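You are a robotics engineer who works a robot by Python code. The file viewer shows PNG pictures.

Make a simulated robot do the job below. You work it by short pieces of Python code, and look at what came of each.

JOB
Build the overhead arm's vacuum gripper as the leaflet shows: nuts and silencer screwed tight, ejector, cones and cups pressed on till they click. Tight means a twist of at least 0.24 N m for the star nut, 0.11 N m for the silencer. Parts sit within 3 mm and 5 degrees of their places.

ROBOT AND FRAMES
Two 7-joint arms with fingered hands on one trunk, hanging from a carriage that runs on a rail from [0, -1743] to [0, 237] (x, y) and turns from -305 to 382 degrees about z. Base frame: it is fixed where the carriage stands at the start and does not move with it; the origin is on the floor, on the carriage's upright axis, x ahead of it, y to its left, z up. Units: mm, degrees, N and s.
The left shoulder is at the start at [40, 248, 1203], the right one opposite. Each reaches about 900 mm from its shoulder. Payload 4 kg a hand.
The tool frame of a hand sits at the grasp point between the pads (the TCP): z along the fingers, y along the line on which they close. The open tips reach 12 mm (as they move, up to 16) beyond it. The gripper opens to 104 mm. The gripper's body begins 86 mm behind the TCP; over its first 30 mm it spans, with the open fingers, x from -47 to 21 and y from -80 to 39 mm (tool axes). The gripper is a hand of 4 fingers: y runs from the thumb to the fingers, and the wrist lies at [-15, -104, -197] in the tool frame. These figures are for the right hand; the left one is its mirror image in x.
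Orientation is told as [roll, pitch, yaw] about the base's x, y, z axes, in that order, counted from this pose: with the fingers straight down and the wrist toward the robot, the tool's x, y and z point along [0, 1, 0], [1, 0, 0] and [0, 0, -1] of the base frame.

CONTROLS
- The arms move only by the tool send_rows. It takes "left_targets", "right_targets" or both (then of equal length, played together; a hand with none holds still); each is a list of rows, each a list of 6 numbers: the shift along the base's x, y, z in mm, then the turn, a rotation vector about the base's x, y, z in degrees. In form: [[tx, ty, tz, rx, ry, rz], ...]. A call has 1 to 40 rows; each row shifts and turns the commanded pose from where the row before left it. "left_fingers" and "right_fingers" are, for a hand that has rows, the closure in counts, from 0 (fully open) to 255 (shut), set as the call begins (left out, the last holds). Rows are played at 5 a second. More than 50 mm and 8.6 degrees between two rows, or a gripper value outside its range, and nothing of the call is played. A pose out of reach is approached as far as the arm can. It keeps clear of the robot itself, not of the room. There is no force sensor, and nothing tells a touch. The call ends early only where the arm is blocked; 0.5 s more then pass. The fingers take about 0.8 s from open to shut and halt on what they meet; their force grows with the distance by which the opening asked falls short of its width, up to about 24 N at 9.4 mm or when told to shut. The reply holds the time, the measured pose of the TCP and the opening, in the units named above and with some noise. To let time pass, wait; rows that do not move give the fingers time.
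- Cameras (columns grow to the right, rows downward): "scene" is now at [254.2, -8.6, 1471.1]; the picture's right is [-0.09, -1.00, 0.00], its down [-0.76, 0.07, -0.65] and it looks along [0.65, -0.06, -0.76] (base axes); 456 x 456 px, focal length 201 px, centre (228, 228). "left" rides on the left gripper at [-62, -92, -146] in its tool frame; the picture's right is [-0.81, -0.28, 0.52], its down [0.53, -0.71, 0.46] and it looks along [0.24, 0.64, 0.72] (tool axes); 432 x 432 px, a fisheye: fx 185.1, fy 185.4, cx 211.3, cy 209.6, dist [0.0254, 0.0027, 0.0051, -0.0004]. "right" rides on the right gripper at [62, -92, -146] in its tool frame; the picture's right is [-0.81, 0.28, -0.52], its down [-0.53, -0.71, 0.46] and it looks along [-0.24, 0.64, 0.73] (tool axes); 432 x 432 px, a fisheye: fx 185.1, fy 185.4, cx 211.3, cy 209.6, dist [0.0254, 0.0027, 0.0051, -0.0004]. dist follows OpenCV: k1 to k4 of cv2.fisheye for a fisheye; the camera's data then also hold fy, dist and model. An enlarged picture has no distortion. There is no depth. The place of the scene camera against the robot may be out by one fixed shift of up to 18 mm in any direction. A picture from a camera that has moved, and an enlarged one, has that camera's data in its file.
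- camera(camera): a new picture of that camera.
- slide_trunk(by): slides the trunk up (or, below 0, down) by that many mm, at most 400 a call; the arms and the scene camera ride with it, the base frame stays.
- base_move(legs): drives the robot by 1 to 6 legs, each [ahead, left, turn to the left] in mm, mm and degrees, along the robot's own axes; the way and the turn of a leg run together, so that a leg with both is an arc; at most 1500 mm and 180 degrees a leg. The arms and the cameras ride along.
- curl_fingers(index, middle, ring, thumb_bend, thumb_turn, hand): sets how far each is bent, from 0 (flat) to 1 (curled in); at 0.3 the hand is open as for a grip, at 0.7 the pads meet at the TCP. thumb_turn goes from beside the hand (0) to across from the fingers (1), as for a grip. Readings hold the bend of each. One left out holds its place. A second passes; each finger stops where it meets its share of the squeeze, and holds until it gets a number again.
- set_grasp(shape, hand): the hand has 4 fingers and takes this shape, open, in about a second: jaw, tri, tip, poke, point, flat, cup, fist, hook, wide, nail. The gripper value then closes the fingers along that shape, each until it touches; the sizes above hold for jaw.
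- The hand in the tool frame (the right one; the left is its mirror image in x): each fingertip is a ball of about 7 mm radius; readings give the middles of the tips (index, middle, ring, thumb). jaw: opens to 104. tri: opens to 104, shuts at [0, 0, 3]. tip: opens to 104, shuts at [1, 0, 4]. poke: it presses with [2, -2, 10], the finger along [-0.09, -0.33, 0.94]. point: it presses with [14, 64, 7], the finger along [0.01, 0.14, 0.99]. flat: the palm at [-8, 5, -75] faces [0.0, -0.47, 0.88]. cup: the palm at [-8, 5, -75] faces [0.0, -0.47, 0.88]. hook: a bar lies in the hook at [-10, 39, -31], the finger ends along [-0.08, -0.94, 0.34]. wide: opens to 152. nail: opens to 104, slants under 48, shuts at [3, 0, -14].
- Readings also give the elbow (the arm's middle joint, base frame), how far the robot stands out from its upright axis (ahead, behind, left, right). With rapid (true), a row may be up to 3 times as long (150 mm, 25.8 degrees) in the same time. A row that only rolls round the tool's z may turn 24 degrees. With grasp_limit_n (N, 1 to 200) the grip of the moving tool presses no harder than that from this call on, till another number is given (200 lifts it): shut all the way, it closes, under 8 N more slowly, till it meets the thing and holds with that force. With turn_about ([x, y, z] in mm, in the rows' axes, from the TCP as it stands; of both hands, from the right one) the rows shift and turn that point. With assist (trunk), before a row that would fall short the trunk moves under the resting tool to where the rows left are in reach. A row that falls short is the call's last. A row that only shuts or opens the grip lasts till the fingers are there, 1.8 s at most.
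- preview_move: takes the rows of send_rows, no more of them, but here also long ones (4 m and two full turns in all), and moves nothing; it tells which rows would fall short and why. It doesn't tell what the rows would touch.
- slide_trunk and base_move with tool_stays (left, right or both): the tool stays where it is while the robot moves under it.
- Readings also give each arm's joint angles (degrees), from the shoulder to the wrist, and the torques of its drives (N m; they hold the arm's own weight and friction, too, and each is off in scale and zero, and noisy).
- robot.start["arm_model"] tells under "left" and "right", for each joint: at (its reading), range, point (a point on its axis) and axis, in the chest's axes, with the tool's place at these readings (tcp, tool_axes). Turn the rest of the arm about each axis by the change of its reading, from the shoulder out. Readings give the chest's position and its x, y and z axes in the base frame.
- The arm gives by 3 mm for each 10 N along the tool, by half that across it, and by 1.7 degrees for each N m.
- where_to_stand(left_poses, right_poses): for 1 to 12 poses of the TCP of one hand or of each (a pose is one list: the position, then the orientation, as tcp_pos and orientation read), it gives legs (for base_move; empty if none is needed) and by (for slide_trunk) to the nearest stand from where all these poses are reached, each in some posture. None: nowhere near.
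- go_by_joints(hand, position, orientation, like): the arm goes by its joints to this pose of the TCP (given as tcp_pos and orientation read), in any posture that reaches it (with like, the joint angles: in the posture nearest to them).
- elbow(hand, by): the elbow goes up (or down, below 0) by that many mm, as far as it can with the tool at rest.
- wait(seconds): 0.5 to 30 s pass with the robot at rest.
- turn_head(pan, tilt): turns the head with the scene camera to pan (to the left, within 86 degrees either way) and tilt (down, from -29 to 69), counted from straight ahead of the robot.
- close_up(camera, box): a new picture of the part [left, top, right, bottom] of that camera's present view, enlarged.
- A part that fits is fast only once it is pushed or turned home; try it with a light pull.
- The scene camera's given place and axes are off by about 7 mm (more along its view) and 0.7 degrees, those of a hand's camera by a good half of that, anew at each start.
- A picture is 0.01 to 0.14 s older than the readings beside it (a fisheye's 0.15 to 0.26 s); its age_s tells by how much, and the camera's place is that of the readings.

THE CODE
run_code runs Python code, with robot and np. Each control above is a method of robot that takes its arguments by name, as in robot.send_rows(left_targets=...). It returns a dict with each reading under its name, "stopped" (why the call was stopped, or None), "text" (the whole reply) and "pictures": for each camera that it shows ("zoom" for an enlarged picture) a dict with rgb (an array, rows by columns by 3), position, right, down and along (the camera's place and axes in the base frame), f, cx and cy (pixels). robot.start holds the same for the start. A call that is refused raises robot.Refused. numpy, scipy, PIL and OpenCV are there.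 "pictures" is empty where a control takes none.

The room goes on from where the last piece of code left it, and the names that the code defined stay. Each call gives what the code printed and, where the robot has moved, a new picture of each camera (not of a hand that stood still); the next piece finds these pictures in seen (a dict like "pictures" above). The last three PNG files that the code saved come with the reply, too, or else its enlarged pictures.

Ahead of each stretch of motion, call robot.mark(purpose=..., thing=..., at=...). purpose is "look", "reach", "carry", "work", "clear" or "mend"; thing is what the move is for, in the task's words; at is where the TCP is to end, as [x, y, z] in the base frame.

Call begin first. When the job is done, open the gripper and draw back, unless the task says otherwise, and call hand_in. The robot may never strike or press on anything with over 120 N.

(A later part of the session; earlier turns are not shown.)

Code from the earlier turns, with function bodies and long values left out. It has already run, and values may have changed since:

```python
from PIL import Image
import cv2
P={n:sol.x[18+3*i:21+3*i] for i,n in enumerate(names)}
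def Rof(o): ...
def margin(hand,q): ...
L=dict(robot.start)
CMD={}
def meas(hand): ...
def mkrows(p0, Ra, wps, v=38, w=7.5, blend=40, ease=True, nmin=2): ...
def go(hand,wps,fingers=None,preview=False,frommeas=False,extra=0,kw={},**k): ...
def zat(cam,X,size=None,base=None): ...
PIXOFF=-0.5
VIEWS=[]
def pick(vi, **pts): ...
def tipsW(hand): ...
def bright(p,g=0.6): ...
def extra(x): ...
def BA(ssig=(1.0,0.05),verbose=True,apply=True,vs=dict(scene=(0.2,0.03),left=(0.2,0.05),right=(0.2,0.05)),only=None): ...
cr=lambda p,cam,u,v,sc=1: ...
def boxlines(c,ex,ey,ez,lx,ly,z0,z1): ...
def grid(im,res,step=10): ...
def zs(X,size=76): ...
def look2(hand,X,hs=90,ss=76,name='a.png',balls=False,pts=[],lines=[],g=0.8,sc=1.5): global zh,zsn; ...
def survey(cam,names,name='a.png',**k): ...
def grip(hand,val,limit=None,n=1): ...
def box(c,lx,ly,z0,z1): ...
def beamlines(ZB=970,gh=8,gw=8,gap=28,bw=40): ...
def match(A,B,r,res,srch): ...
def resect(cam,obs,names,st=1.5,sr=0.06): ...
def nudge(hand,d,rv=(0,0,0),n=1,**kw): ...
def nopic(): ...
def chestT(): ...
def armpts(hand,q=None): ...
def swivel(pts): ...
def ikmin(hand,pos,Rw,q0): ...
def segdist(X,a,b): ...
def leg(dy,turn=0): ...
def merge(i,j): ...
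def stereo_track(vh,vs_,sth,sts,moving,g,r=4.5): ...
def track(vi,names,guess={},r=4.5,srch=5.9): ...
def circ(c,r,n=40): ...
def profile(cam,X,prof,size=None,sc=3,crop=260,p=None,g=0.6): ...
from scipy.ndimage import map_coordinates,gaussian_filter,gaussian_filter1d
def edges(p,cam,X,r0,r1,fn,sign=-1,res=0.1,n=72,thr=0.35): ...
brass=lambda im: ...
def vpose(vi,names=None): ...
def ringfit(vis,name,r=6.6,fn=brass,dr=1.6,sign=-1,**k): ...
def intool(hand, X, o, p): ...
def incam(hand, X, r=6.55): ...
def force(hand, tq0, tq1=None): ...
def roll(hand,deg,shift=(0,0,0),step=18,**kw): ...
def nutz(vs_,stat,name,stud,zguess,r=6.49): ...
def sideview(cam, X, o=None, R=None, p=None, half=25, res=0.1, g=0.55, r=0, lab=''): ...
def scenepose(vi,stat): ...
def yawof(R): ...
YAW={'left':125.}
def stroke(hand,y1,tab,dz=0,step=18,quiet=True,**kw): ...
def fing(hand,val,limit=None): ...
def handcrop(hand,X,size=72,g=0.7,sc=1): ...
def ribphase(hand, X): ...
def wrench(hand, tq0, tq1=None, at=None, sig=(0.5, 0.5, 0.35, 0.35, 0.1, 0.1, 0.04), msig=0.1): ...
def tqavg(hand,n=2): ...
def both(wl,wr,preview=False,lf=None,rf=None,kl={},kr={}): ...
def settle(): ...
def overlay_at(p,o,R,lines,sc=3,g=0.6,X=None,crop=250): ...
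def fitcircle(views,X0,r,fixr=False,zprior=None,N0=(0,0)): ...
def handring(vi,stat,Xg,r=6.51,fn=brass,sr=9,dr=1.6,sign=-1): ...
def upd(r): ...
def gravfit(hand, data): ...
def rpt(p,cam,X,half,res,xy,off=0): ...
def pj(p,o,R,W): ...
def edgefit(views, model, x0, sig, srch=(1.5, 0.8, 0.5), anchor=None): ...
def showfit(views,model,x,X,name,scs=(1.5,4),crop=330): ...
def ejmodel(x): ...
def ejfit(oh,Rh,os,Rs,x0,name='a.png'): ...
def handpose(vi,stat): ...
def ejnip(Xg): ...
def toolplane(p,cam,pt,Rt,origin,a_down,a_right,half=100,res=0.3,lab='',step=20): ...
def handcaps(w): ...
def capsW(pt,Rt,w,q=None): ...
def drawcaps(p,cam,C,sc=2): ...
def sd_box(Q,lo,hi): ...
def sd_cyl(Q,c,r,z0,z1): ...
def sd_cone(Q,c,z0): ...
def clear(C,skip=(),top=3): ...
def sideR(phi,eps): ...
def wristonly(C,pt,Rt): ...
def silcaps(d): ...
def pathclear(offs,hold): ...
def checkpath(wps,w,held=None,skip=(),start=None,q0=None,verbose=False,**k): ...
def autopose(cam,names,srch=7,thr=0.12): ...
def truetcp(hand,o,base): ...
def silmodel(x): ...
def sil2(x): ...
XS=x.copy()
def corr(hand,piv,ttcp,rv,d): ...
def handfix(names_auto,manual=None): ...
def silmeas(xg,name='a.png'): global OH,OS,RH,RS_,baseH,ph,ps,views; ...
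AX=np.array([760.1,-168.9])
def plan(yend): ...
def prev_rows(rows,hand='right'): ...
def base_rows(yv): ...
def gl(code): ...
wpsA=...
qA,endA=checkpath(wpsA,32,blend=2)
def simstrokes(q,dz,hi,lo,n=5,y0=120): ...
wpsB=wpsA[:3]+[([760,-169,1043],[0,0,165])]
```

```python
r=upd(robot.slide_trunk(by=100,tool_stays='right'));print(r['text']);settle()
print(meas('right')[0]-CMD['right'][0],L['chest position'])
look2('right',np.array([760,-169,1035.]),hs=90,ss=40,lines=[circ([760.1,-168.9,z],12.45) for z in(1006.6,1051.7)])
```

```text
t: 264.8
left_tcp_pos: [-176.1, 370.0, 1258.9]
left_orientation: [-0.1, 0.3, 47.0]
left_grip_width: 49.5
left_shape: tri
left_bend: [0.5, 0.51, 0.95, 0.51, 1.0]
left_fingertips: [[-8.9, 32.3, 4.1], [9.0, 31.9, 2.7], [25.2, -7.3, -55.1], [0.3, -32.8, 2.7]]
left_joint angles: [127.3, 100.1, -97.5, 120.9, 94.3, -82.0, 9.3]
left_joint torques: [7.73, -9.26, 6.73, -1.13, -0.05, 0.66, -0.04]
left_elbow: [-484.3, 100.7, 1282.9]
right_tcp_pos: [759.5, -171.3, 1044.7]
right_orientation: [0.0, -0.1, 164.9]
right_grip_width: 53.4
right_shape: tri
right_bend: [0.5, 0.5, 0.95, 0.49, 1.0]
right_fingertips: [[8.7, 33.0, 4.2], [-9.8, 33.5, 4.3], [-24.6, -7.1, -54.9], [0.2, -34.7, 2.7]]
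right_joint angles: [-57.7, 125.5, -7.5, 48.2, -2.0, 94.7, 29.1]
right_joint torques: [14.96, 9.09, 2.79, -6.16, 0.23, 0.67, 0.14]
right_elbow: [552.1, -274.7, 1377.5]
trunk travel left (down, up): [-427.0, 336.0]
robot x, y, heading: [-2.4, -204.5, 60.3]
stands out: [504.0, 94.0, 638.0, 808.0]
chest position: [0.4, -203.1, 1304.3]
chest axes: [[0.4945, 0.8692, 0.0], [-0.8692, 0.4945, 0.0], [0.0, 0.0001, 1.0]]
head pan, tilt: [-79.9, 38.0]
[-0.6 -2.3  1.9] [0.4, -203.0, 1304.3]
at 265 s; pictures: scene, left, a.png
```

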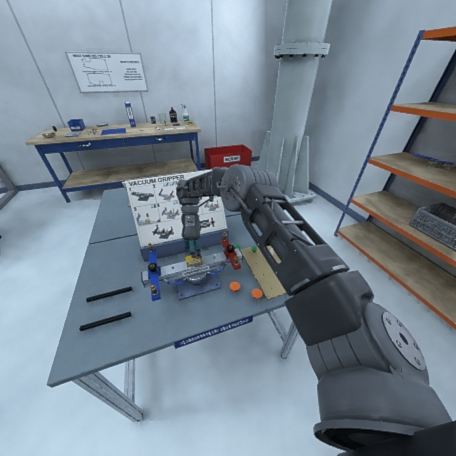

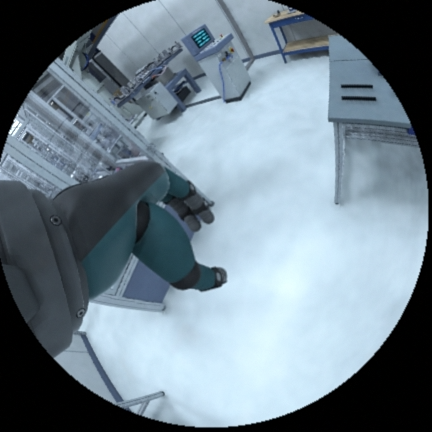

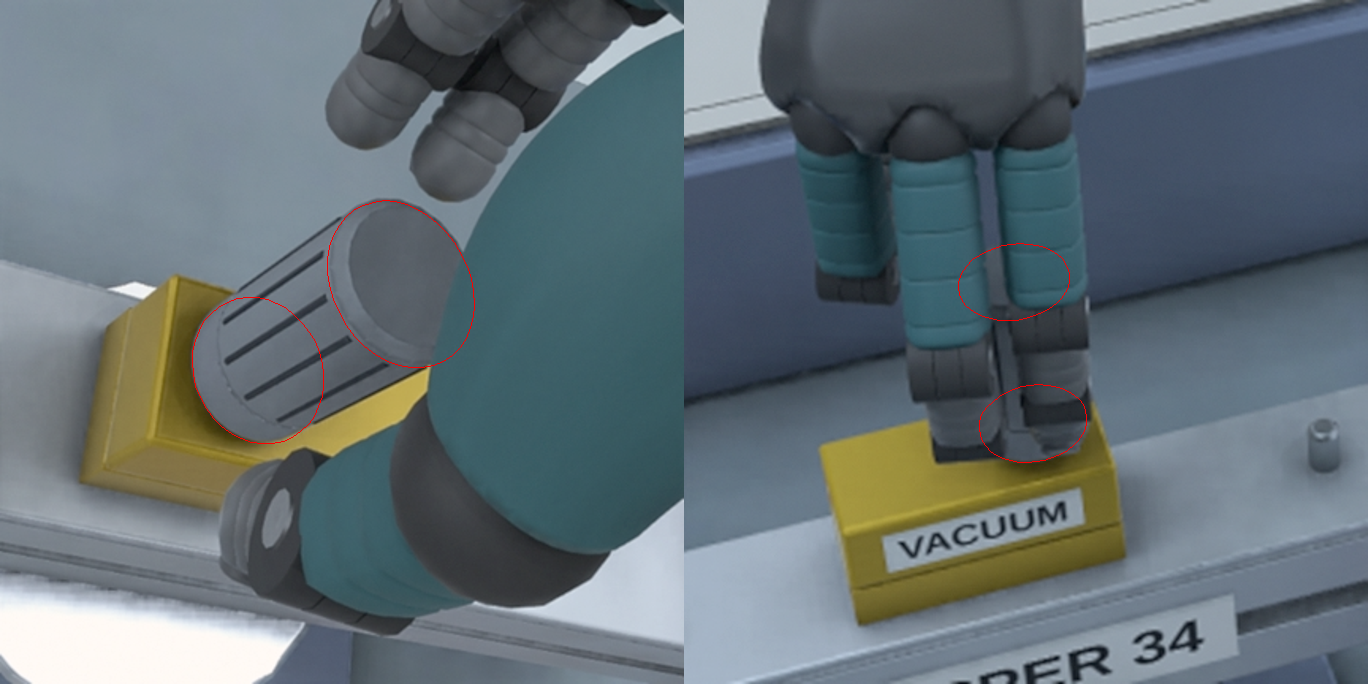

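```python
OH,RH,baseH=autopose('right',['nR','scrL','scrR','or1','or2','gr1'])
print(truetcp('right',OH,baseH),CMD['right'][0])
STAND=7
v=survey('scene',['pinL','pinR','nB','nR','scrL','scrR','or1','or2','gr1','bN2','bF2','rN','rF','cone1','cone2'],'a.png',cols=5)
```

```text
auto right [1.2, -0.24, -0.08, 0.03, 0.16, -0.06] {'nR': 0.1, 'or1': 0.1, 'or2': 0.0, 'gr1': 0.0}
[ 760.6 -171.  1045.3] [ 760. -169. 1043.]
view 32 scene ['pinL', 'pinR', 'nB', 'nR', 'scrL', 'scrR', 'or1', 'or2', 'gr1', 'bN2', 'bF2', 'rN', 'rF', 'cone1', 'cone2']
at 265 s; pictures: a.png
```

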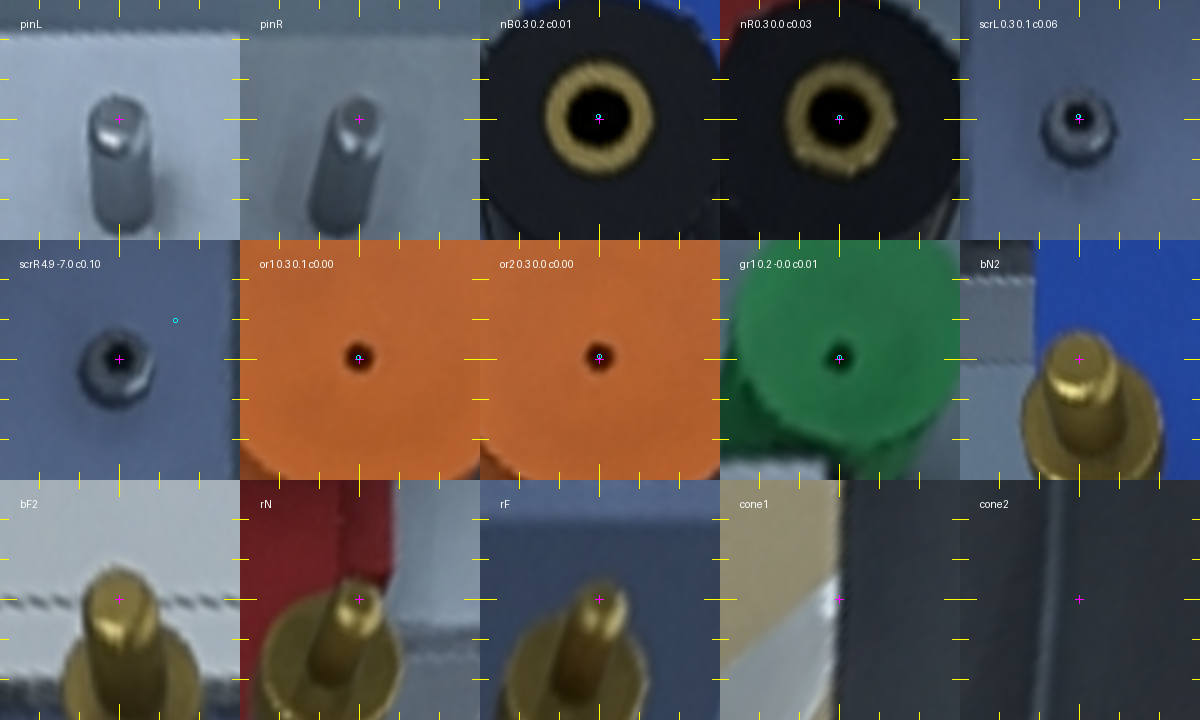

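```python
pick(32,scrR=(119,359),pinL=(118,117),pinR=(359,117))
ob32={k:VIEWS[32]['obs'][k] for k in['nB','nR','scrL','scrR','or1','or2','gr1','pinL','pinR']}
OS,RS_,e=resect('scene',ob32,list(ob32),0.4,0.06);print(np.round(e,2))
nudge('right',[-0.4,2.0,-13],n=3);settle()
OH,RH,baseH=autopose('right',['nR','or1','or2','gr1'])
print(truetcp('right',OH,baseH),CMD['right'][0])
print(prev_rows([[0,0,0,0,0,-13.]]*20+[[0,0,0,0,0,13.]]*20))
nopic()
```

```text
[-0.  -0.  -0.1 -0.   0.  -0. ]
err [ 0.5 -2.2  3.4] [0.03, 0.1, -0.1]
t 266.4 right [760.1, -169.2, 1033.4] [0.0, -0.1, 164.9] w 53.4 q [-60.2, 125.5, -6.2, 47.4, -1.3, 94.0, 28.6]
   tips [[8.7, 33.0, 4.2], [-9.8, 33.5, 4.3], [-24.6, -7.1, -54.9], [0.2, -34.7, 2.7]] tq [14.85, 8.24, 2.59, -6.4, 0.16, 0.52, 0.08]
auto right [-0.6, -1.18, 0.78, -0.02, 0.1, -0.08] {'nR': 0.0, 'or1': 0.1, 'or2': 0.1, 'gr1': 0.0}
[ 760.1 -169.5 1032.8] [ 759.6 -167.  1030. ]
every row is in reach
at 267 s; pictures: scene, right, z.png
```

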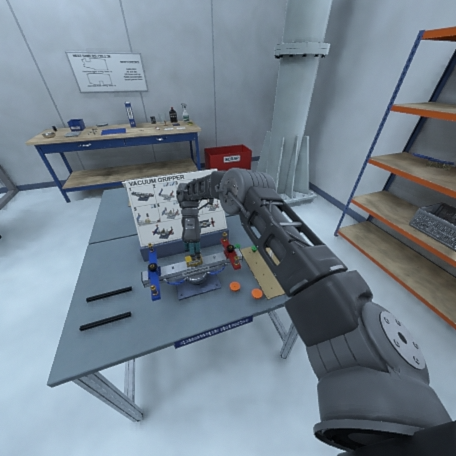

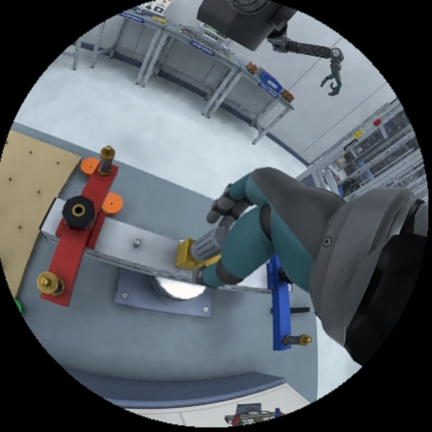

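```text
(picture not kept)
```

```python
robot.mark(purpose='work',thing='silencer',at=[760,-169,1026])
fing('right',255,limit=12)
YAW['right']=165
TS=[(165,759.6,-166.8),(80,759.6,-167.3),(-95,759.6,-167.3)]
stroke('right',80,TS,dz=-1.5);settle()
def chk(names=('nB','nR','scrL','scrR','or1','or2','gr1','gr2')):
    global OH,RH,baseH
    OH,RH,baseH=autopose('right',list(names),srch=5,thr=0.06)
    t=truetcp('right',OH,baseH);print('true',t,'cmd',CMD['right'][0],'off axis',t[:2]-AX,'tips',[L['right_fingertips'][i] for i in(0,1,3)],'q',L['right_joint angles']);return t
chk()
look2('right',np.array([760,-169,1025.]),hs=90,ss=40,lines=[circ([760.1,-168.9,z],12.45) for z in(1006.6,1051.7)])
```

```text
fingers 255 err [ 0.  -2.7  2.9] w 17.0 tq [14.34, 8.48, 3.53, -7.31, 0.32, 0.59, 0.09] tips [[9.2, 14.2, 4.0], [-9.0, 15.0, 3.9], [0.2, -17.5, 3.6]]
yaw 80 cmd [ 759.6 -167.3 1028.5] err [ 0.2 -1.3  2.2] [0.0, 0.0, -0.3] tq [9.56, 16.19, 3.66, -6.35, 0.38, -0.46, -0.03] w 18.2 ["right joints allow a turn about the tool's z of: [230.0, -360.0]"]
auto right [-0.88, -0.88, 0.22, 0.01, 0.07, -0.12] {'nB': 0.0, 'nR': 0.0, 'scrL': 0.0, 'scrR': 0.1, 'or1': 0.1, 'or2': 0.0, 'gr1': 0.1}
true [ 760.1 -168.3 1032.1] cmd [ 759.6 -167.3 1028.5] off axis [0.  0.6] tips [[9.2, 14.2, 4.0], [-9.8, 15.3, 3.4], [0.2, -17.5, 3.6]] q [-17.0, 126.0, -42.2, 88.7, 25.4, 36.0, 77.1]
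at 271 s; pictures: scene, right, a.png
```

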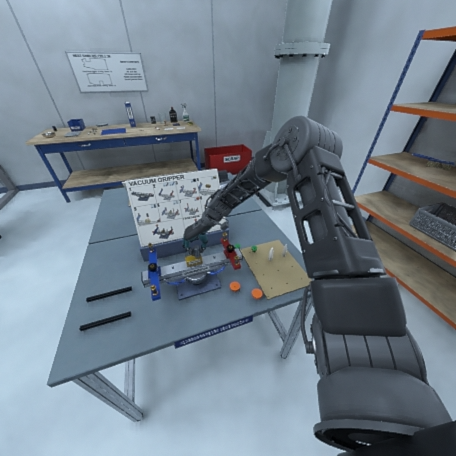

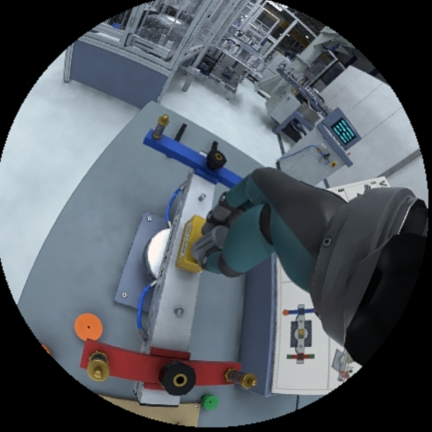

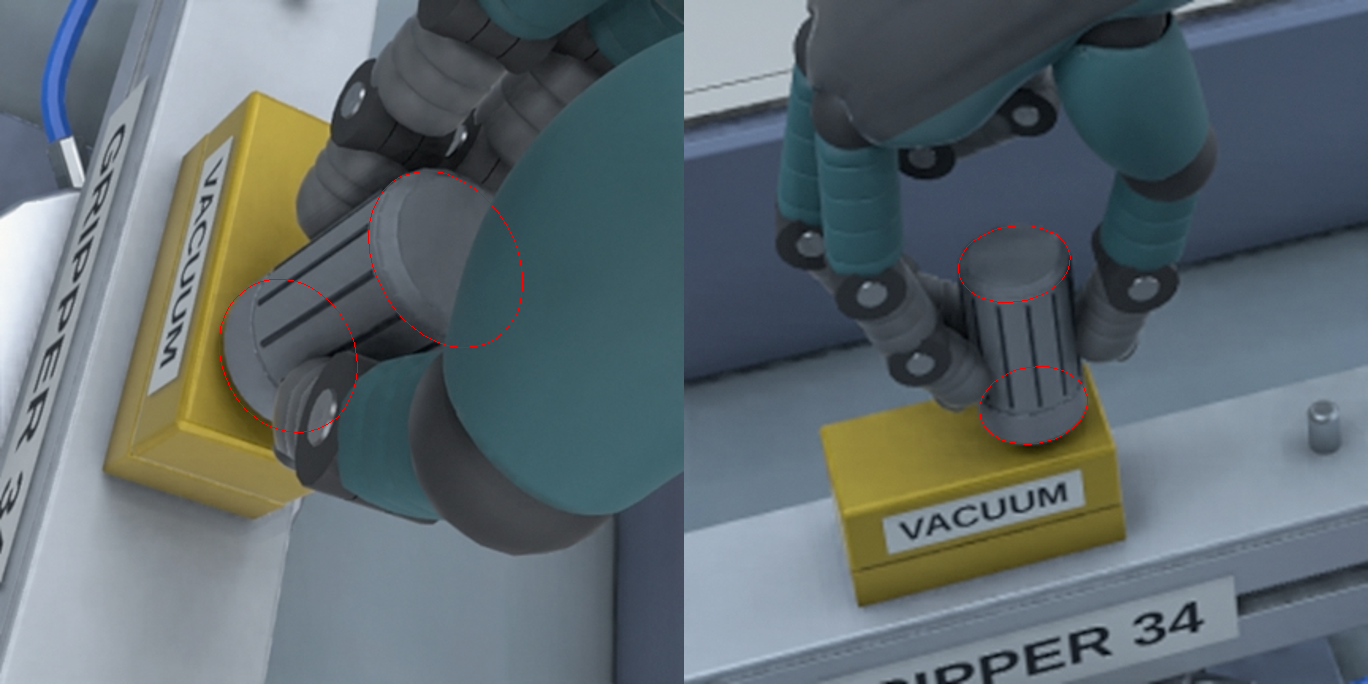

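```python
TS=[(165,759.6,-166.6),(80,759.6,-167.9),(0,759.6,-168.3),(-95,759.6,-168.3)]
stroke('right',-95,TS,dz=-0.6);settle()
chk()
def silz(zg):
    # height of the silencer from the scene camera, axis known
    ps=zs(np.r_[AX,zg+22],36)
    def m(x): return sil2(np.r_[AX+x[1:3],x[0],0,0,XS[5:]])
    return ps,m
look2('right',np.array([760,-169,1025.]),hs=90,ss=40,lines=[circ([760.1,-168.9,z],12.45) for z in(1006.6,1051.7)])
```

```text
yaw -95 cmd [ 759.6 -168.3 1027.9] err [ 0.9 -1.3  3.3] [0.22, 0.18, 0.0] tq [14.02, 8.55, 3.42, -5.89, -0.48, -0.84, 0.06] w 16.5 ["right joints allow a turn about the tool's z of: [50.0, -360.0]"]
auto right [0.18, -0.98, 0.5, -0.04, 0.15, -0.03] {'nB': 0.1, 'nR': 0.3, 'gr1': 0.3}
true [ 760.6 -169.7 1030.6] cmd [ 759.6 -168.3 1027.9] off axis [ 0.5 -0.8] tips [[8.6, 13.1, 3.7], [-9.4, 12.9, 4.0], [-0.9, -17.9, 2.7]] q [-47.5, 130.0, -0.3, 75.7, 117.6, -83.3, 149.9]
at 274 s; pictures: scene, right, a.png
```

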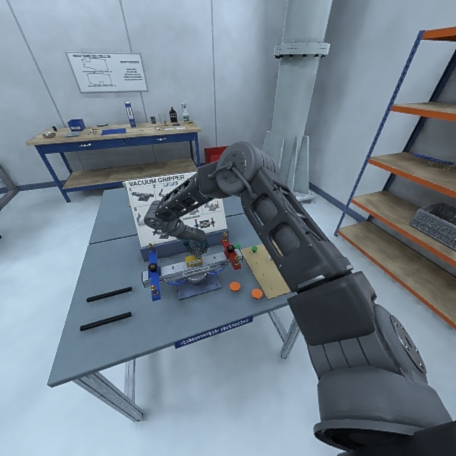

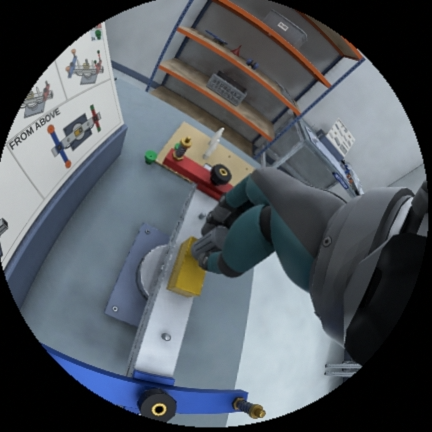

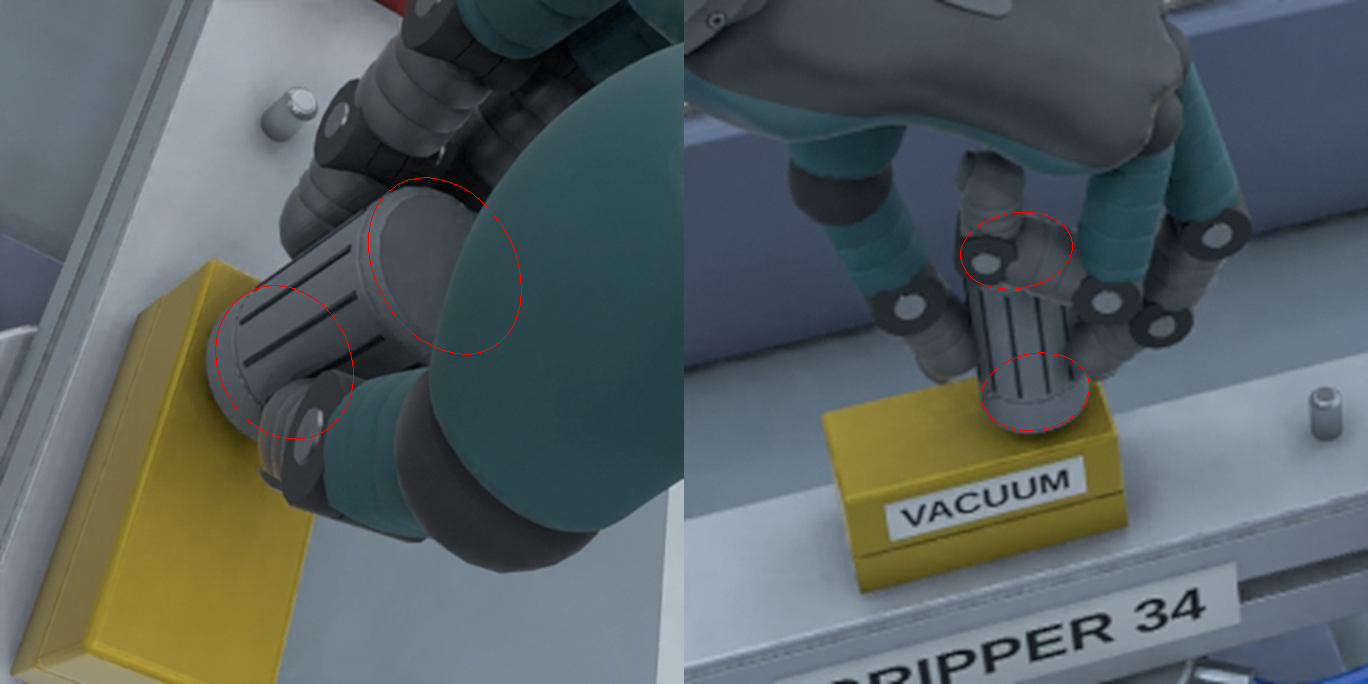

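```python
def silz(zg,name='a.png'):
    global OS,RS_
    OS,RS_=scenepose(32,['nB','nR','scrL','scrR','or1','or2','pinL','pinR'])
    ps=zs(np.r_[AX,zg+18],34)
    def m(x): return sil2(np.r_[AX+[0,x[1]],x[0],0,0,XS[5:]])
    vw=[(ps,OS,RS_,['sB'],1)]
    x,D=edgefit(vw,m,np.array([zg,0.]),np.r_[3,1.],srch=(1.5,.8,.5));print('sil bottom z %.2f dy %.2f'%tuple(x))
    M=m(x);Image.fromarray(overlay_at(ps,OS,RS_,[M[k] for k in('sB','sN','sU')],1.4,0.7,np.r_[AX,zg+18],260)).save(name);return x[0]
silz(1005.6)
fing('right',160)
TB=[(165,759.6,-166.8),(80,759.6,-167.9),(0,759.4,-168.0),(-95,759.2,-167.2)]
stroke('right',165,TB,dz=+0.5,step=22);settle();chk()
```

```text
sil bottom z 1005.39 dy -0.04
fingers 160 err [ 1.7 -2.1  3.1] w 38.3 tq [15.22, 9.92, 4.89, -5.41, -0.35, -0.5, 0.11] tips [[9.0, 25.5, 2.8], [-9.0, 25.6, 4.0], [-0.2, -27.7, 3.0]]
yaw 165 cmd [ 759.6 -166.8 1028.4] err [-0.5 -1.4  2. ] [-0.07, 0.12, 0.2] tq [14.41, 7.73, 3.24, -6.78, 0.19, 0.66, 0.13] w 38.3 ["right joints allow a turn about the tool's z of: [310.0, -360.0]"]
auto right [-0.77, -1.17, 0.31, -0.04, 0.11, -0.11] {'nR': 0.0, 'or1': 0.1, 'or2': 0.1, 'gr1': 0.1}
true [ 760.3 -169.1 1030.5] cmd [ 759.6 -166.8 1028.4] off axis [ 0.2 -0.2] tips [[9.0, 25.5, 2.8], [-9.0, 25.6, 4.0], [-0.4, -26.6, 3.1]] q [-60.7, 124.8, -4.3, 47.1, -3.1, 94.1, 29.1]
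at 279 s; pictures: scene, right, a.png
```

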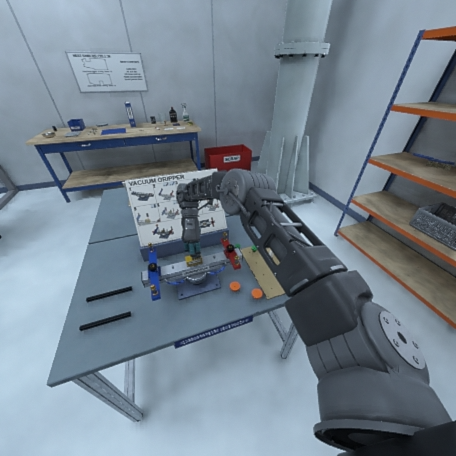

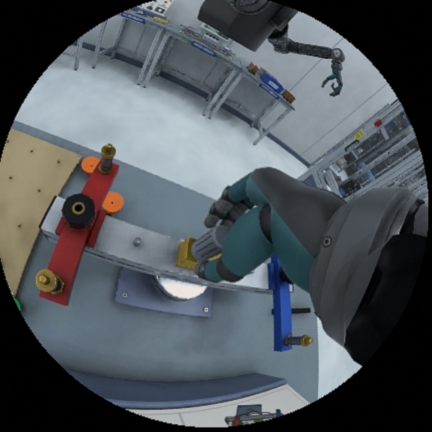

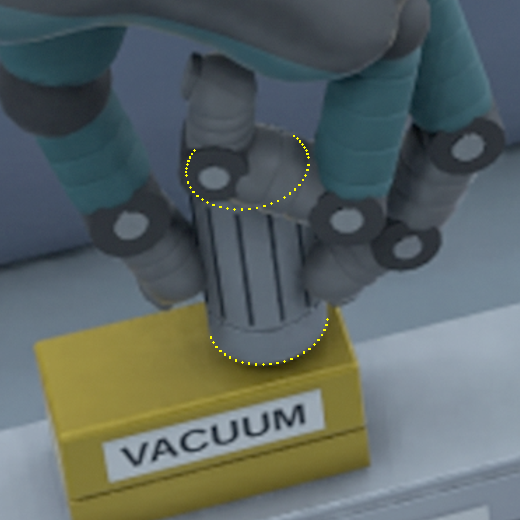

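```python
TS=[(165,759.6,-166.8),(80,759.6,-167.9),(0,759.3,-168.0),(-95,759.1,-167.3)]
print(prev_rows([[0,0,0,0,0,-13.]]*20+[[0,0,0,0,0,13.]]*20))
fing('right',255)
stroke('right',-95,TS,dz=-1.5);settle();chk()
silz(1004.5)
```

```text
every row is in reach
fingers 255 err [-0.5 -1.4  1.7] w 18.7 tq [14.24, 8.06, 3.34, -7.08, 0.46, 0.78, 0.1] tips [[8.8, 15.2, 4.3], [-8.7, 15.1, 4.9], [0.3, -17.9, 3.3]]
yaw -95 cmd [ 759.1 -167.3 1026.9] err [ 1.  -0.5  0.9] [-0.02, -0.2, -0.2] tq [14.45, 8.78, 3.98, -5.0, -0.27, -1.34, 0.15] w 16.9 ["right joints allow a turn about the tool's z of: [50.0, -360.0]"]
auto right [-0.51, 0.31, 0.74, -0.02, 0.19, -0.14] {'nB': 0.1, 'nR': 0.2, 'gr1': 0.3}
true [ 759.8 -168.7 1028.5] cmd [ 759.1 -167.3 1026.9] off axis [-0.3  0.2] tips [[8.4, 14.1, 4.0], [-9.0, 14.8, 3.2], [-0.1, -16.4, 2.7]] q [-47.8, 130.9, -1.1, 75.9, 118.4, -82.6, 150.3]
sil bottom z 1004.26 dy -0.03
at 284 s; pictures: scene, right, a.png
```

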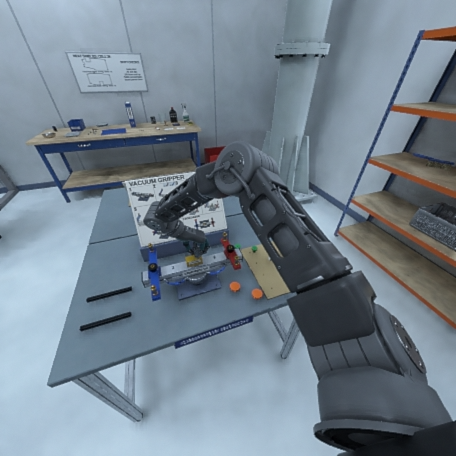

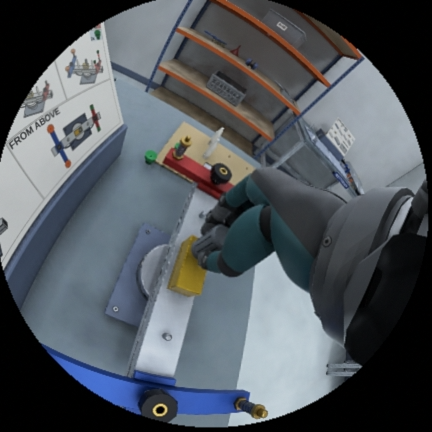

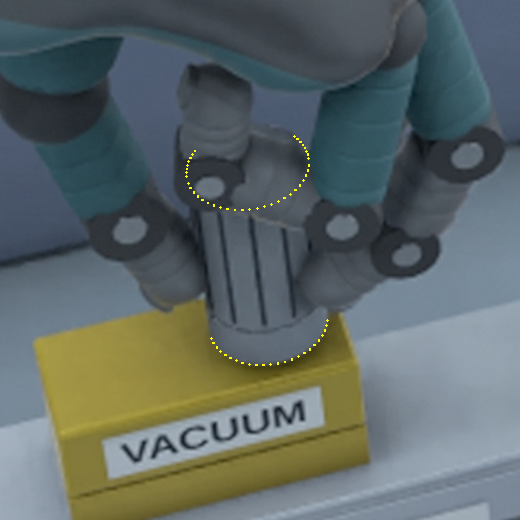

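```python
def cycle(zg,lo=-95):
    print(prev_rows([[0,0,0,0,0,13.]]*20+[[0,0,0,0,0,-13.]]*20))
    fing('right',160)
    stroke('right',165,TB,dz=+0.4,step=22)
    fing('right',255)
    stroke('right',lo,TS,dz=-1.5*(165-lo)/260);settle();chk()
    return silz(zg)
cycle(1003.2)
```

```text
every row is in reach
fingers 160 err [ 0.  -2.2  1.6] w 38.8 tq [15.09, 9.79, 4.44, -5.24, -0.39, -0.58, 0.13] tips [[8.5, 27.3, 3.9], [-9.3, 26.0, 3.9], [0.1, -28.0, 2.5]]
yaw 165 cmd [ 759.6 -166.8 1027.3] err [ 0.4 -3.2  2. ] [-0.19, 0.05, 0.3] tq [14.08, 7.73, 2.78, -6.71, 0.22, 0.63, 0.15] w 38.9 ["right joints allow a turn about the tool's z of: [310.0, -360.0]"]
fingers 255 err [ 1.2 -2.3  0.3] w 19.3 tq [14.44, 7.78, 3.27, -7.28, 0.26, 0.52, 0.04] tips [[8.5, 15.1, 3.8], [-9.1, 15.4, 2.5], [-0.7, -17.6, 3.1]]
yaw -95 cmd [ 759.1 -167.3 1025.8] err [ 0.5 -0.7  1.4] [0.19, -0.12, -0.1] tq [15.01, 9.04, 3.49, -4.87, -0.3, -1.08, 0.07] w 17.2 ["right joints allow a turn about the tool's z of: [50.0, -360.0]"]
auto right [0.47, 0.25, -0.07, -0.04, 0.1, -0.11] {'nB': 0.1, 'nR': 0.2, 'gr1': 0.2}
true [ 760.  -168.6 1027.3] cmd [ 759.1 -167.3 1025.8] off axis [-0.1  0.3] tips [[8.4, 13.8, 4.5], [-9.5, 14.7, 3.7], [1.6, -17.3, 3.1]] q [-47.8, 131.7, -2.2, 75.9, 119.6, -81.5, 149.5]
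sil bottom z 1003.27 dy -0.07
at 294 s; pictures: scene, a.png
```

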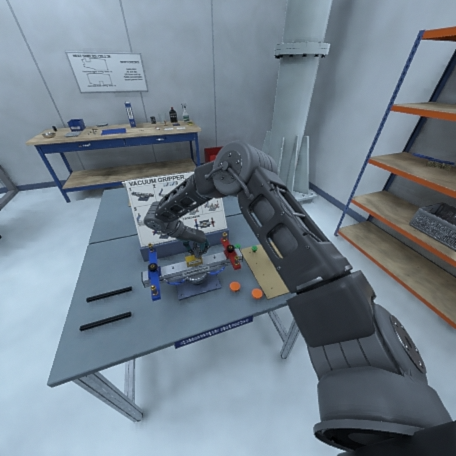

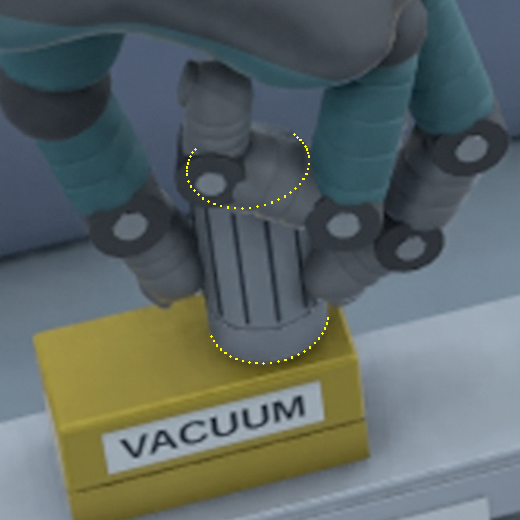

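```python
cycle(1002.2)
```

```text
every row is in reach
fingers 160 err [-0.5 -2.1  1.5] w 38.3 tq [15.04, 9.47, 4.37, -6.0, -0.31, -0.66, 0.06] tips [[9.2, 26.1, 4.0], [-8.3, 26.0, 3.7], [0.7, -26.6, 2.4]]
yaw 165 cmd [ 759.6 -166.8 1026.2] err [ 1.7 -2.6  0.3] [0.05, -0.22, 0.2] tq [14.88, 8.48, 3.21, -5.82, 0.47, 0.51, 0.13] w 38.2 ["right joints allow a turn about the tool's z of: [310.0, -360.0]"]
fingers 255 err [ 0.5 -2.7  0.5] w 17.9 tq [14.76, 8.15, 3.59, -7.5, 0.24, 0.22, 0.01] tips [[9.4, 14.0, 4.2], [-8.5, 14.7, 3.8], [0.1, -18.2, 3.1]]
yaw -95 cmd [ 759.1 -167.3 1024.7] err [ 1.5 -1.7  0.8] [-0.32, -0.17, 0.0] tq [16.92, 10.36, 5.55, -5.4, -0.3, -0.57, 0.06] w 17.1 ["right joints allow a turn about the tool's z of: [50.0, -360.0]"]
auto right [0.15, 0.03, -0.0, 0.02, 0.2, -0.06] {'nB': 0.1, 'nR': 0.2, 'gr1': 0.3}
true [ 760.8 -169.2 1025.2] cmd [ 759.1 -167.3 1024.7] off axis [ 0.7 -0.3] tips [[8.3, 13.7, 4.5], [-9.4, 13.1, 3.9], [-0.9, -18.2, 1.2]] q [-48.6, 130.4, 0.0, 75.4, 117.5, -82.9, 150.1]
sil bottom z 1002.23 dy -0.01
at 304 s; pictures: scene, a.png
```

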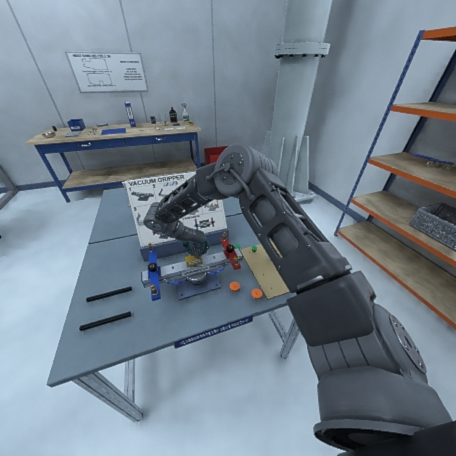

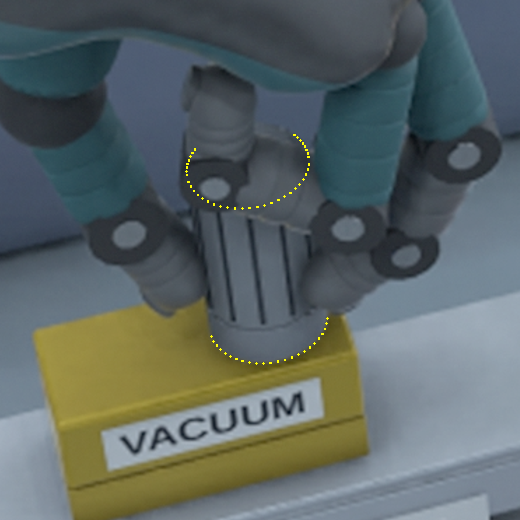

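```python
def slits(zb,cam='right',o=None,R=None,save=None):
    if o is None:o,R=OH,RH
    p=zat(cam,np.r_[AX,zb+22],72 if cam=='right' else 34)
    a0=np.degrees(np.arctan2(*(o[:2]-AX)[::-1]));an=np.arange(-65,65.1,0.5)+a0;zz=np.arange(14,38,0.25)+zb
    A_,Z_=np.meshgrid(np.radians(an),zz);W=np.c_[AX[0]+12.45*np.cos(A_).ravel(),AX[1]+12.45*np.sin(A_).ravel(),Z_.ravel()]
    uv=pj(p,o,R,W).astype('float32').reshape(*A_.shape,2)+PIXOFF
    im=cv2.remap(np.asarray(p['rgb']).astype('uint8'),uv[...,0],uv[...,1],cv2.INTER_CUBIC)
    g=im.astype(float).mean(2);pr=np.median(g,0);pr=pr/gaussian_filter1d(pr,12)
    from scipy.signal import find_peaks
    i,_=find_peaks(-gaussian_filter1d(pr,1.5),prominence=0.12);print(cam,'slits at',np.round(an[i],1).tolist(),'in hand',np.round((an[i]-YAW['right']+180)%360-180,1).tolist())
    return cv2.resize(im[::-1],None,fx=2,fy=2)
print(prev_rows([[0,0,0,0,0,13.]]*20+[[0,0,0,0,0,-13.]]*20))
fing('right',160)
stroke('right',165,TB,dz=+0.6,step=22)
fing('right',255);settle();chk();i1=slits(1002.2)
stroke('right',20,TS,dz=-0.6);settle();chk();i2=slits(1001.6)
silz(1001.6,'b.png')
Image.fromarray(np.vstack([i1,i2])).save('a.png')
```

```text
every row is in reach
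fingers 160 err [ 1.3 -0.5  2.3] w 39.8 tq [14.96, 9.0, 4.73, -5.47, -0.26, -0.52, 0.09] tips [[9.1, 27.2, 3.9], [-8.8, 27.1, 3.9], [0.3, -28.2, 2.3]]
yaw 165 cmd [ 759.6 -166.8 1025.3] err [ 0.5 -2.7  0.5] [-0.24, 0.27, 0.4] tq [14.82, 8.17, 3.13, -6.35, 0.21, 0.51, 0.15] w 40.5 ["right joints allow a turn about the tool's z of: [310.0, -360.0]"]
fingers 255 err [ 0.2 -2.5 -1.1] w 18.9 tq [14.58, 7.35, 3.67, -7.68, 0.15, 0.32, 0.08] tips [[8.5, 13.9, 3.8], [-9.1, 15.3, 3.4], [0.5, -18.5, 3.0]]
auto right [0.25, -1.22, -1.83, 0.06, 0.11, -0.13] {'nR': 0.1, 'or1': 0.1, 'or2': 0.0, 'gr1': 0.0}
true [ 760.2 -169.8 1024.6] cmd [ 759.6 -166.8 1025.3] off axis [ 0.1 -0.9] tips [[8.5, 13.9, 3.8], [-9.1, 15.3, 3.4], [0.5, -18.5, 3.0]] q [-62.2, 123.6, -1.2, 46.6, -5.2, 93.8, 29.8]
right slits at [-100.0, -85.0, -70.0, -55.5, -39.5, -13.0] in hand [95.0, 110.0, 125.0, 139.5, 155.5, -178.0]
yaw 20 cmd [ 759.4 -168.  1024.7] err [-3.6  7.9 -0.6] [0.88, 0.22, 1.0] tq [6.67, 17.37, -3.46, -9.48, -0.44, -4.02, -0.3] w 12.0 ["right joints allow a turn about the tool's z of: [170.0, -360.0]"]
auto right [-1.05, -0.05, 0.9, 0.01, 0.09, -0.07] {'nB': 0.1, 'nR': 0.1, 'scrL': 0.1, 'scrR': 0.2, 'or1': 0.1, 'or2': 0.3}
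true [ 756.  -160.6 1024.7] cmd [ 759.4 -168.  1024.7] off axis [-4.1  8.3] tips [[7.9, 3.7, 1.1], [-6.3, 18.2, 4.8], [5.2, -10.4, 1.2]] q [-12.0, 130.6, -39.6, 108.8, 48.7, -14.3, 104.1]
right slits at [106.0, 138.5, 226.0] in hand [86.0, 118.5, -154.0]
sil bottom z 1001.79 dy 0.21
at 313 s; pictures: scene, right, b.png, a.png
```

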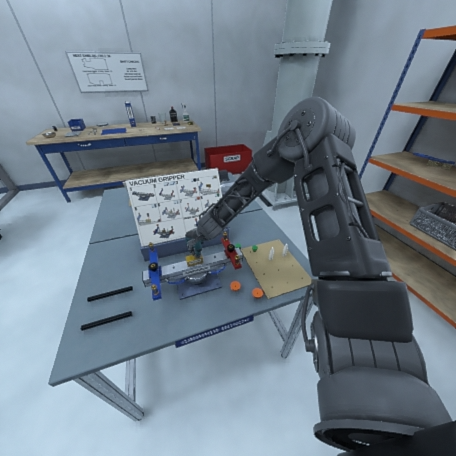

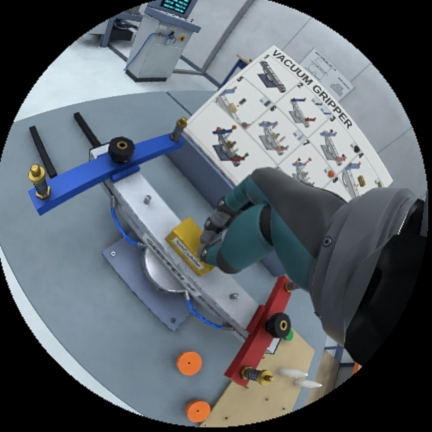

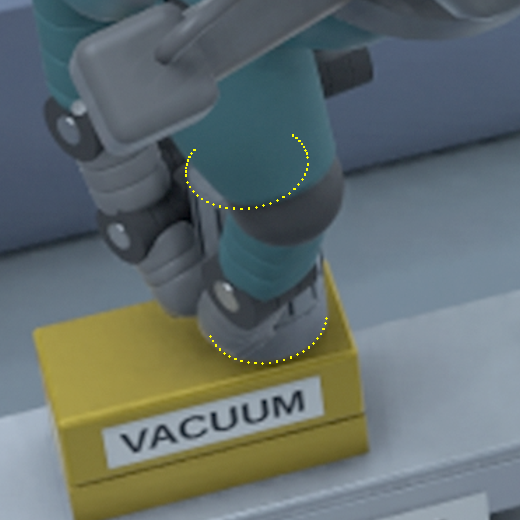

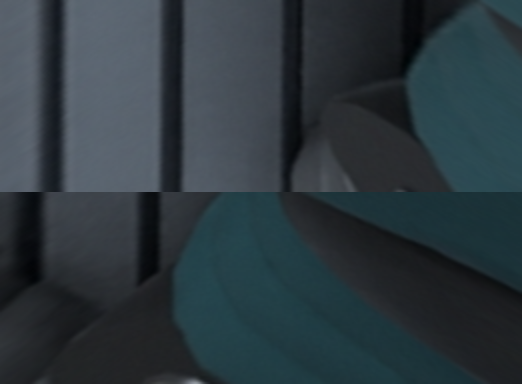

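```python
tq_load=tqavg('right',1)
fing('right',160);tq_rel=tqavg('right',2)
wrench('right',tq_rel,tq_load,at=np.r_[AX,1021])
chk();i3=slits(1001.8)
silz(1001.8,'b.png')
look2('right',np.array([760,-169,1015.]),hs=90,ss=40)
```

```text
fingers 160 err [ 0.6 -2.4  0.2] w 38.3 tq [8.59, 15.02, 5.32, -5.1, -0.17, -0.14, 0.09] tips [[8.7, 25.2, 3.6], [-8.8, 26.1, 3.7], [-0.1, -27.1, 2.9]]
F [  4.8 -16.4   3.4] M [-0.01, -0.0, -0.24] sd Fz 1.6 Mz 0.07
auto right [-0.39, -0.54, -0.02, -0.05, 0.13, -0.05] {'nB': 0.0, 'nR': 0.2, 'scrL': 0.1, 'scrR': 0.1, 'or1': 0.1, 'or2': 0.3}
true [ 761.  -170.2 1025.5] cmd [ 759.4 -168.  1024.7] off axis [ 0.9 -1.3] tips [[8.7, 25.2, 3.6], [-8.8, 26.1, 3.7], [-0.1, -27.1, 2.9]] q [-12.2, 130.9, -40.1, 108.5, 48.8, -14.4, 104.0]
right slits at [106.9, 121.9, 137.4, 152.9, 167.4, 181.9, 195.9, 209.4, 226.4] in hand [86.9, 101.9, 117.4, 132.9, 147.4, 161.9, 175.9, -170.6, -153.6]
sil bottom z 1002.05 dy -0.00
at 316 s; pictures: scene, right, b.png, a.png
```

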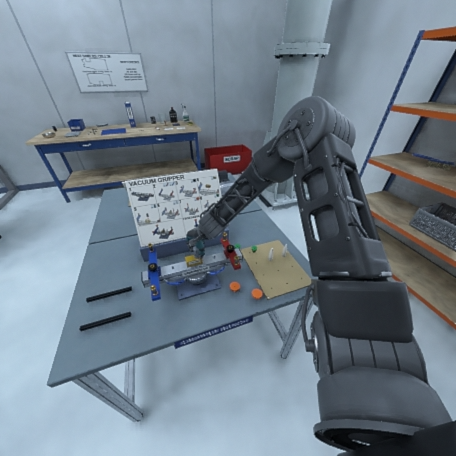

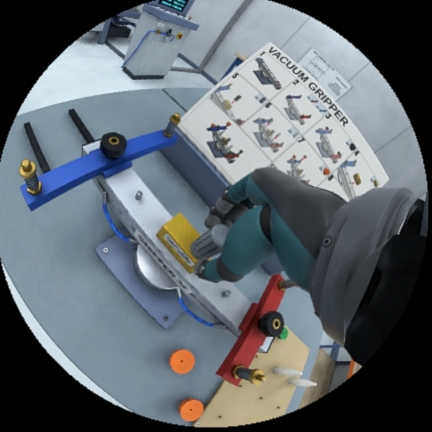

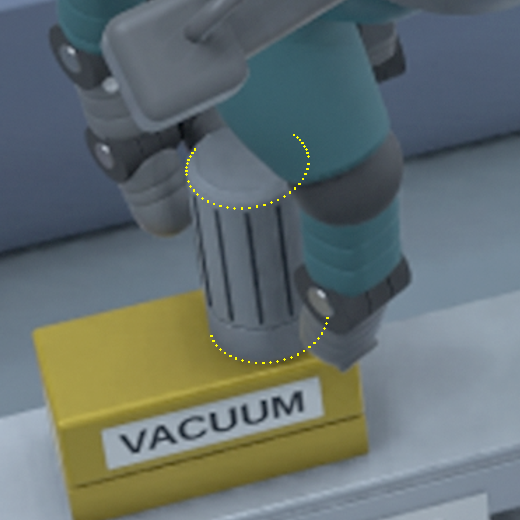

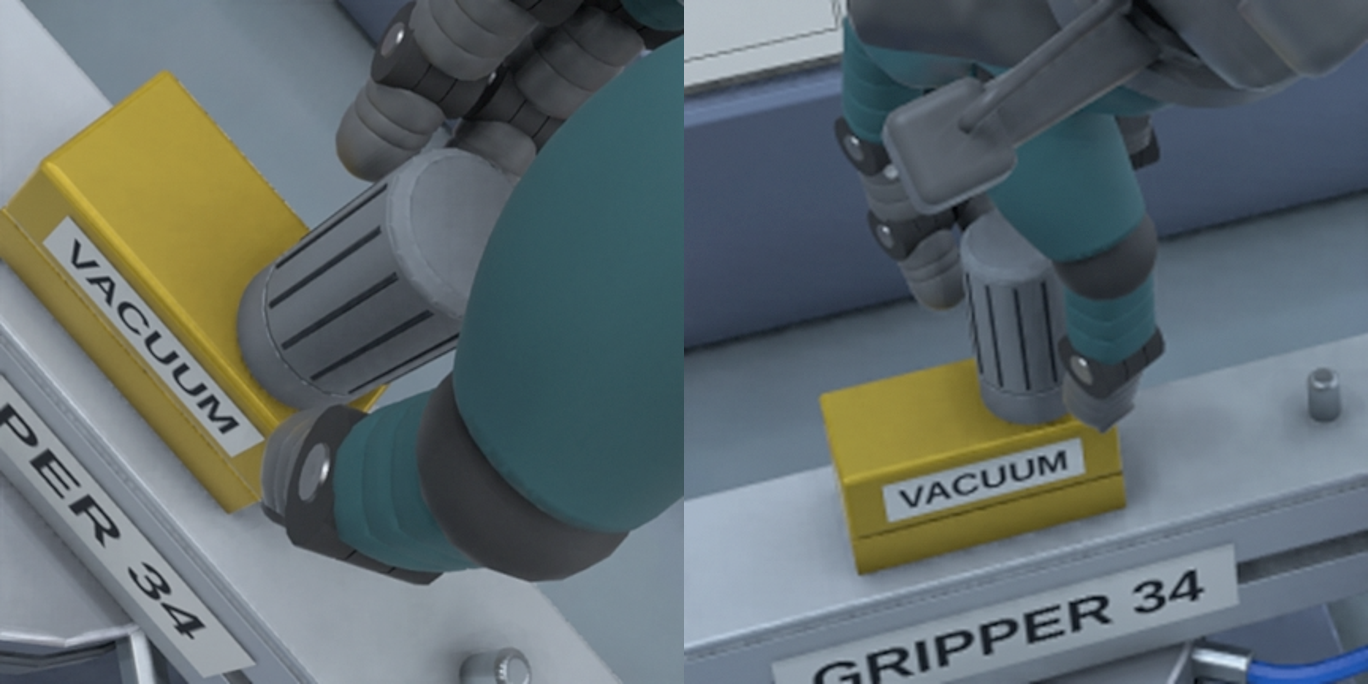

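```python
print({k:P[k] for k in('eA','eB','eC','eD','eN')})
nudge('right',[-0.7,1.0,0.5])
fing('right',255,limit=200);settle();tq0=tqavg('right',2);chk();i1=slits(1002)
roll('right',-14,step=5);YAW['right']-=14;settle();tq1=tqavg('right',2)
wrench('right',tq0,tq1,at=np.r_[AX,1021]);wrench('right',tq_rel,tq1,at=np.r_[AX,1021]);chk();i2=slits(1002)
Image.fromarray(np.vstack([i3,i1,i2])).save('a.png')
```

```text
{'eA': array([ 928.8, -614.2,  880.7]), 'eB': array([ 947.5, -674.2,  880.6]), 'eC': array([ 919.7, -682.1,  881.2]), 'eD': array([ 901.1, -622.6,  880.4]), 'eN': array([ 756.7, -171.1, 1028.6])}
err [ 0.3 -1.8 -0.5] [0.07, -0.19, 0.4]
t 316.8 right [759.0, -168.8, 1024.7] [0.0, -0.2, 20.4] w 38.2 q [-12.3, 130.9, -39.9, 108.6, 48.9, -14.6, 104.0]
   tips [[8.7, 25.2, 3.6], [-8.8, 26.1, 3.7], [-24.6, -6.9, -55.8], [-0.1, -27.1, 2.9]] tq [8.84, 14.56, 5.16, -4.44, -0.03, -0.22, 0.2]
fingers 255 err [ 1.9 -3.9  0.2] w 13.8 tq [9.58, 15.01, 6.34, -4.69, -0.01, 0.13, 0.15] tips [[10.2, 13.7, 3.5], [-8.4, 14.2, 3.5], [0.3, -16.6, 2.7]]
auto right [1.24, -0.67, -0.81, -0.0, 0.1, -0.04] {'nB': 0.0, 'nR': 0.1, 'scrL': 0.1, 'or1': 0.2, 'or2': 0.3}
true [ 760.8 -169.4 1025.4] cmd [ 758.7 -167.  1025.2] off axis [ 0.7 -0.5] tips [[10.2, 13.7, 3.5], [-8.4, 14.2, 3.5], [0.3, -16.6, 2.7]] q [-12.3, 130.9, -39.9, 108.6, 48.8, -14.8, 104.1]
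right slits at [106.4, 121.9, 136.9, 152.4, 167.4, 200.9] in hand [86.4, 101.9, 116.9, 132.4, 147.4, -179.1]
rows 3 err [ 0.6 -1.4 -0.6] [0.2, 0.02, 0.6]
t 321.1 right [759.3, -168.4, 1024.6] [0.2, 0.0, 6.6] w 12.8 q [-15.2, 131.8, -35.4, 109.5, 57.2, -24.8, 109.9]
   tips [[10.2, 12.3, 4.3], [-6.8, 14.5, 4.5], [-26.5, -4.1, -66.0], [-4.9, -16.8, 1.1]] tq [10.52, 13.76, 5.91, -5.16, -0.07, -0.32, 0.21]
["right joints allow a turn about the tool's z of: [150.0, -360.0]"]
F [ 0.1 -1.8  1. ] M [0.01, -0.03, -0.22] sd Fz 1.4 Mz 0.07
F [-1.8 -0.2  3.6] M [0.03, -0.01, -0.17] sd Fz 1.4 Mz 0.07
auto right [-1.0, -0.1, 0.64, 0.1, 0.14, -0.09] {'nB': 0.0, 'nR': 0.1, 'scrL': 0.1, 'scrR': 0.2, 'or1': 0.1, 'or2': 0.4}
true [ 760.9 -167.7 1025.6] cmd [ 758.7 -167.  1025.2] off axis [0.8 1.2] tips [[10.2, 12.3, 4.3], [-6.8, 14.5, 4.5], [-1.9, -16.6, 3.2]] q [-15.2, 131.7, -35.4, 109.5, 57.1, -24.8, 109.8]
right slits at [107.7, 122.7, 137.2, 167.2, 189.2] in hand [101.7, 116.7, 131.2, 161.2, -176.8]
at 323 s; pictures: scene, right, a.png
```

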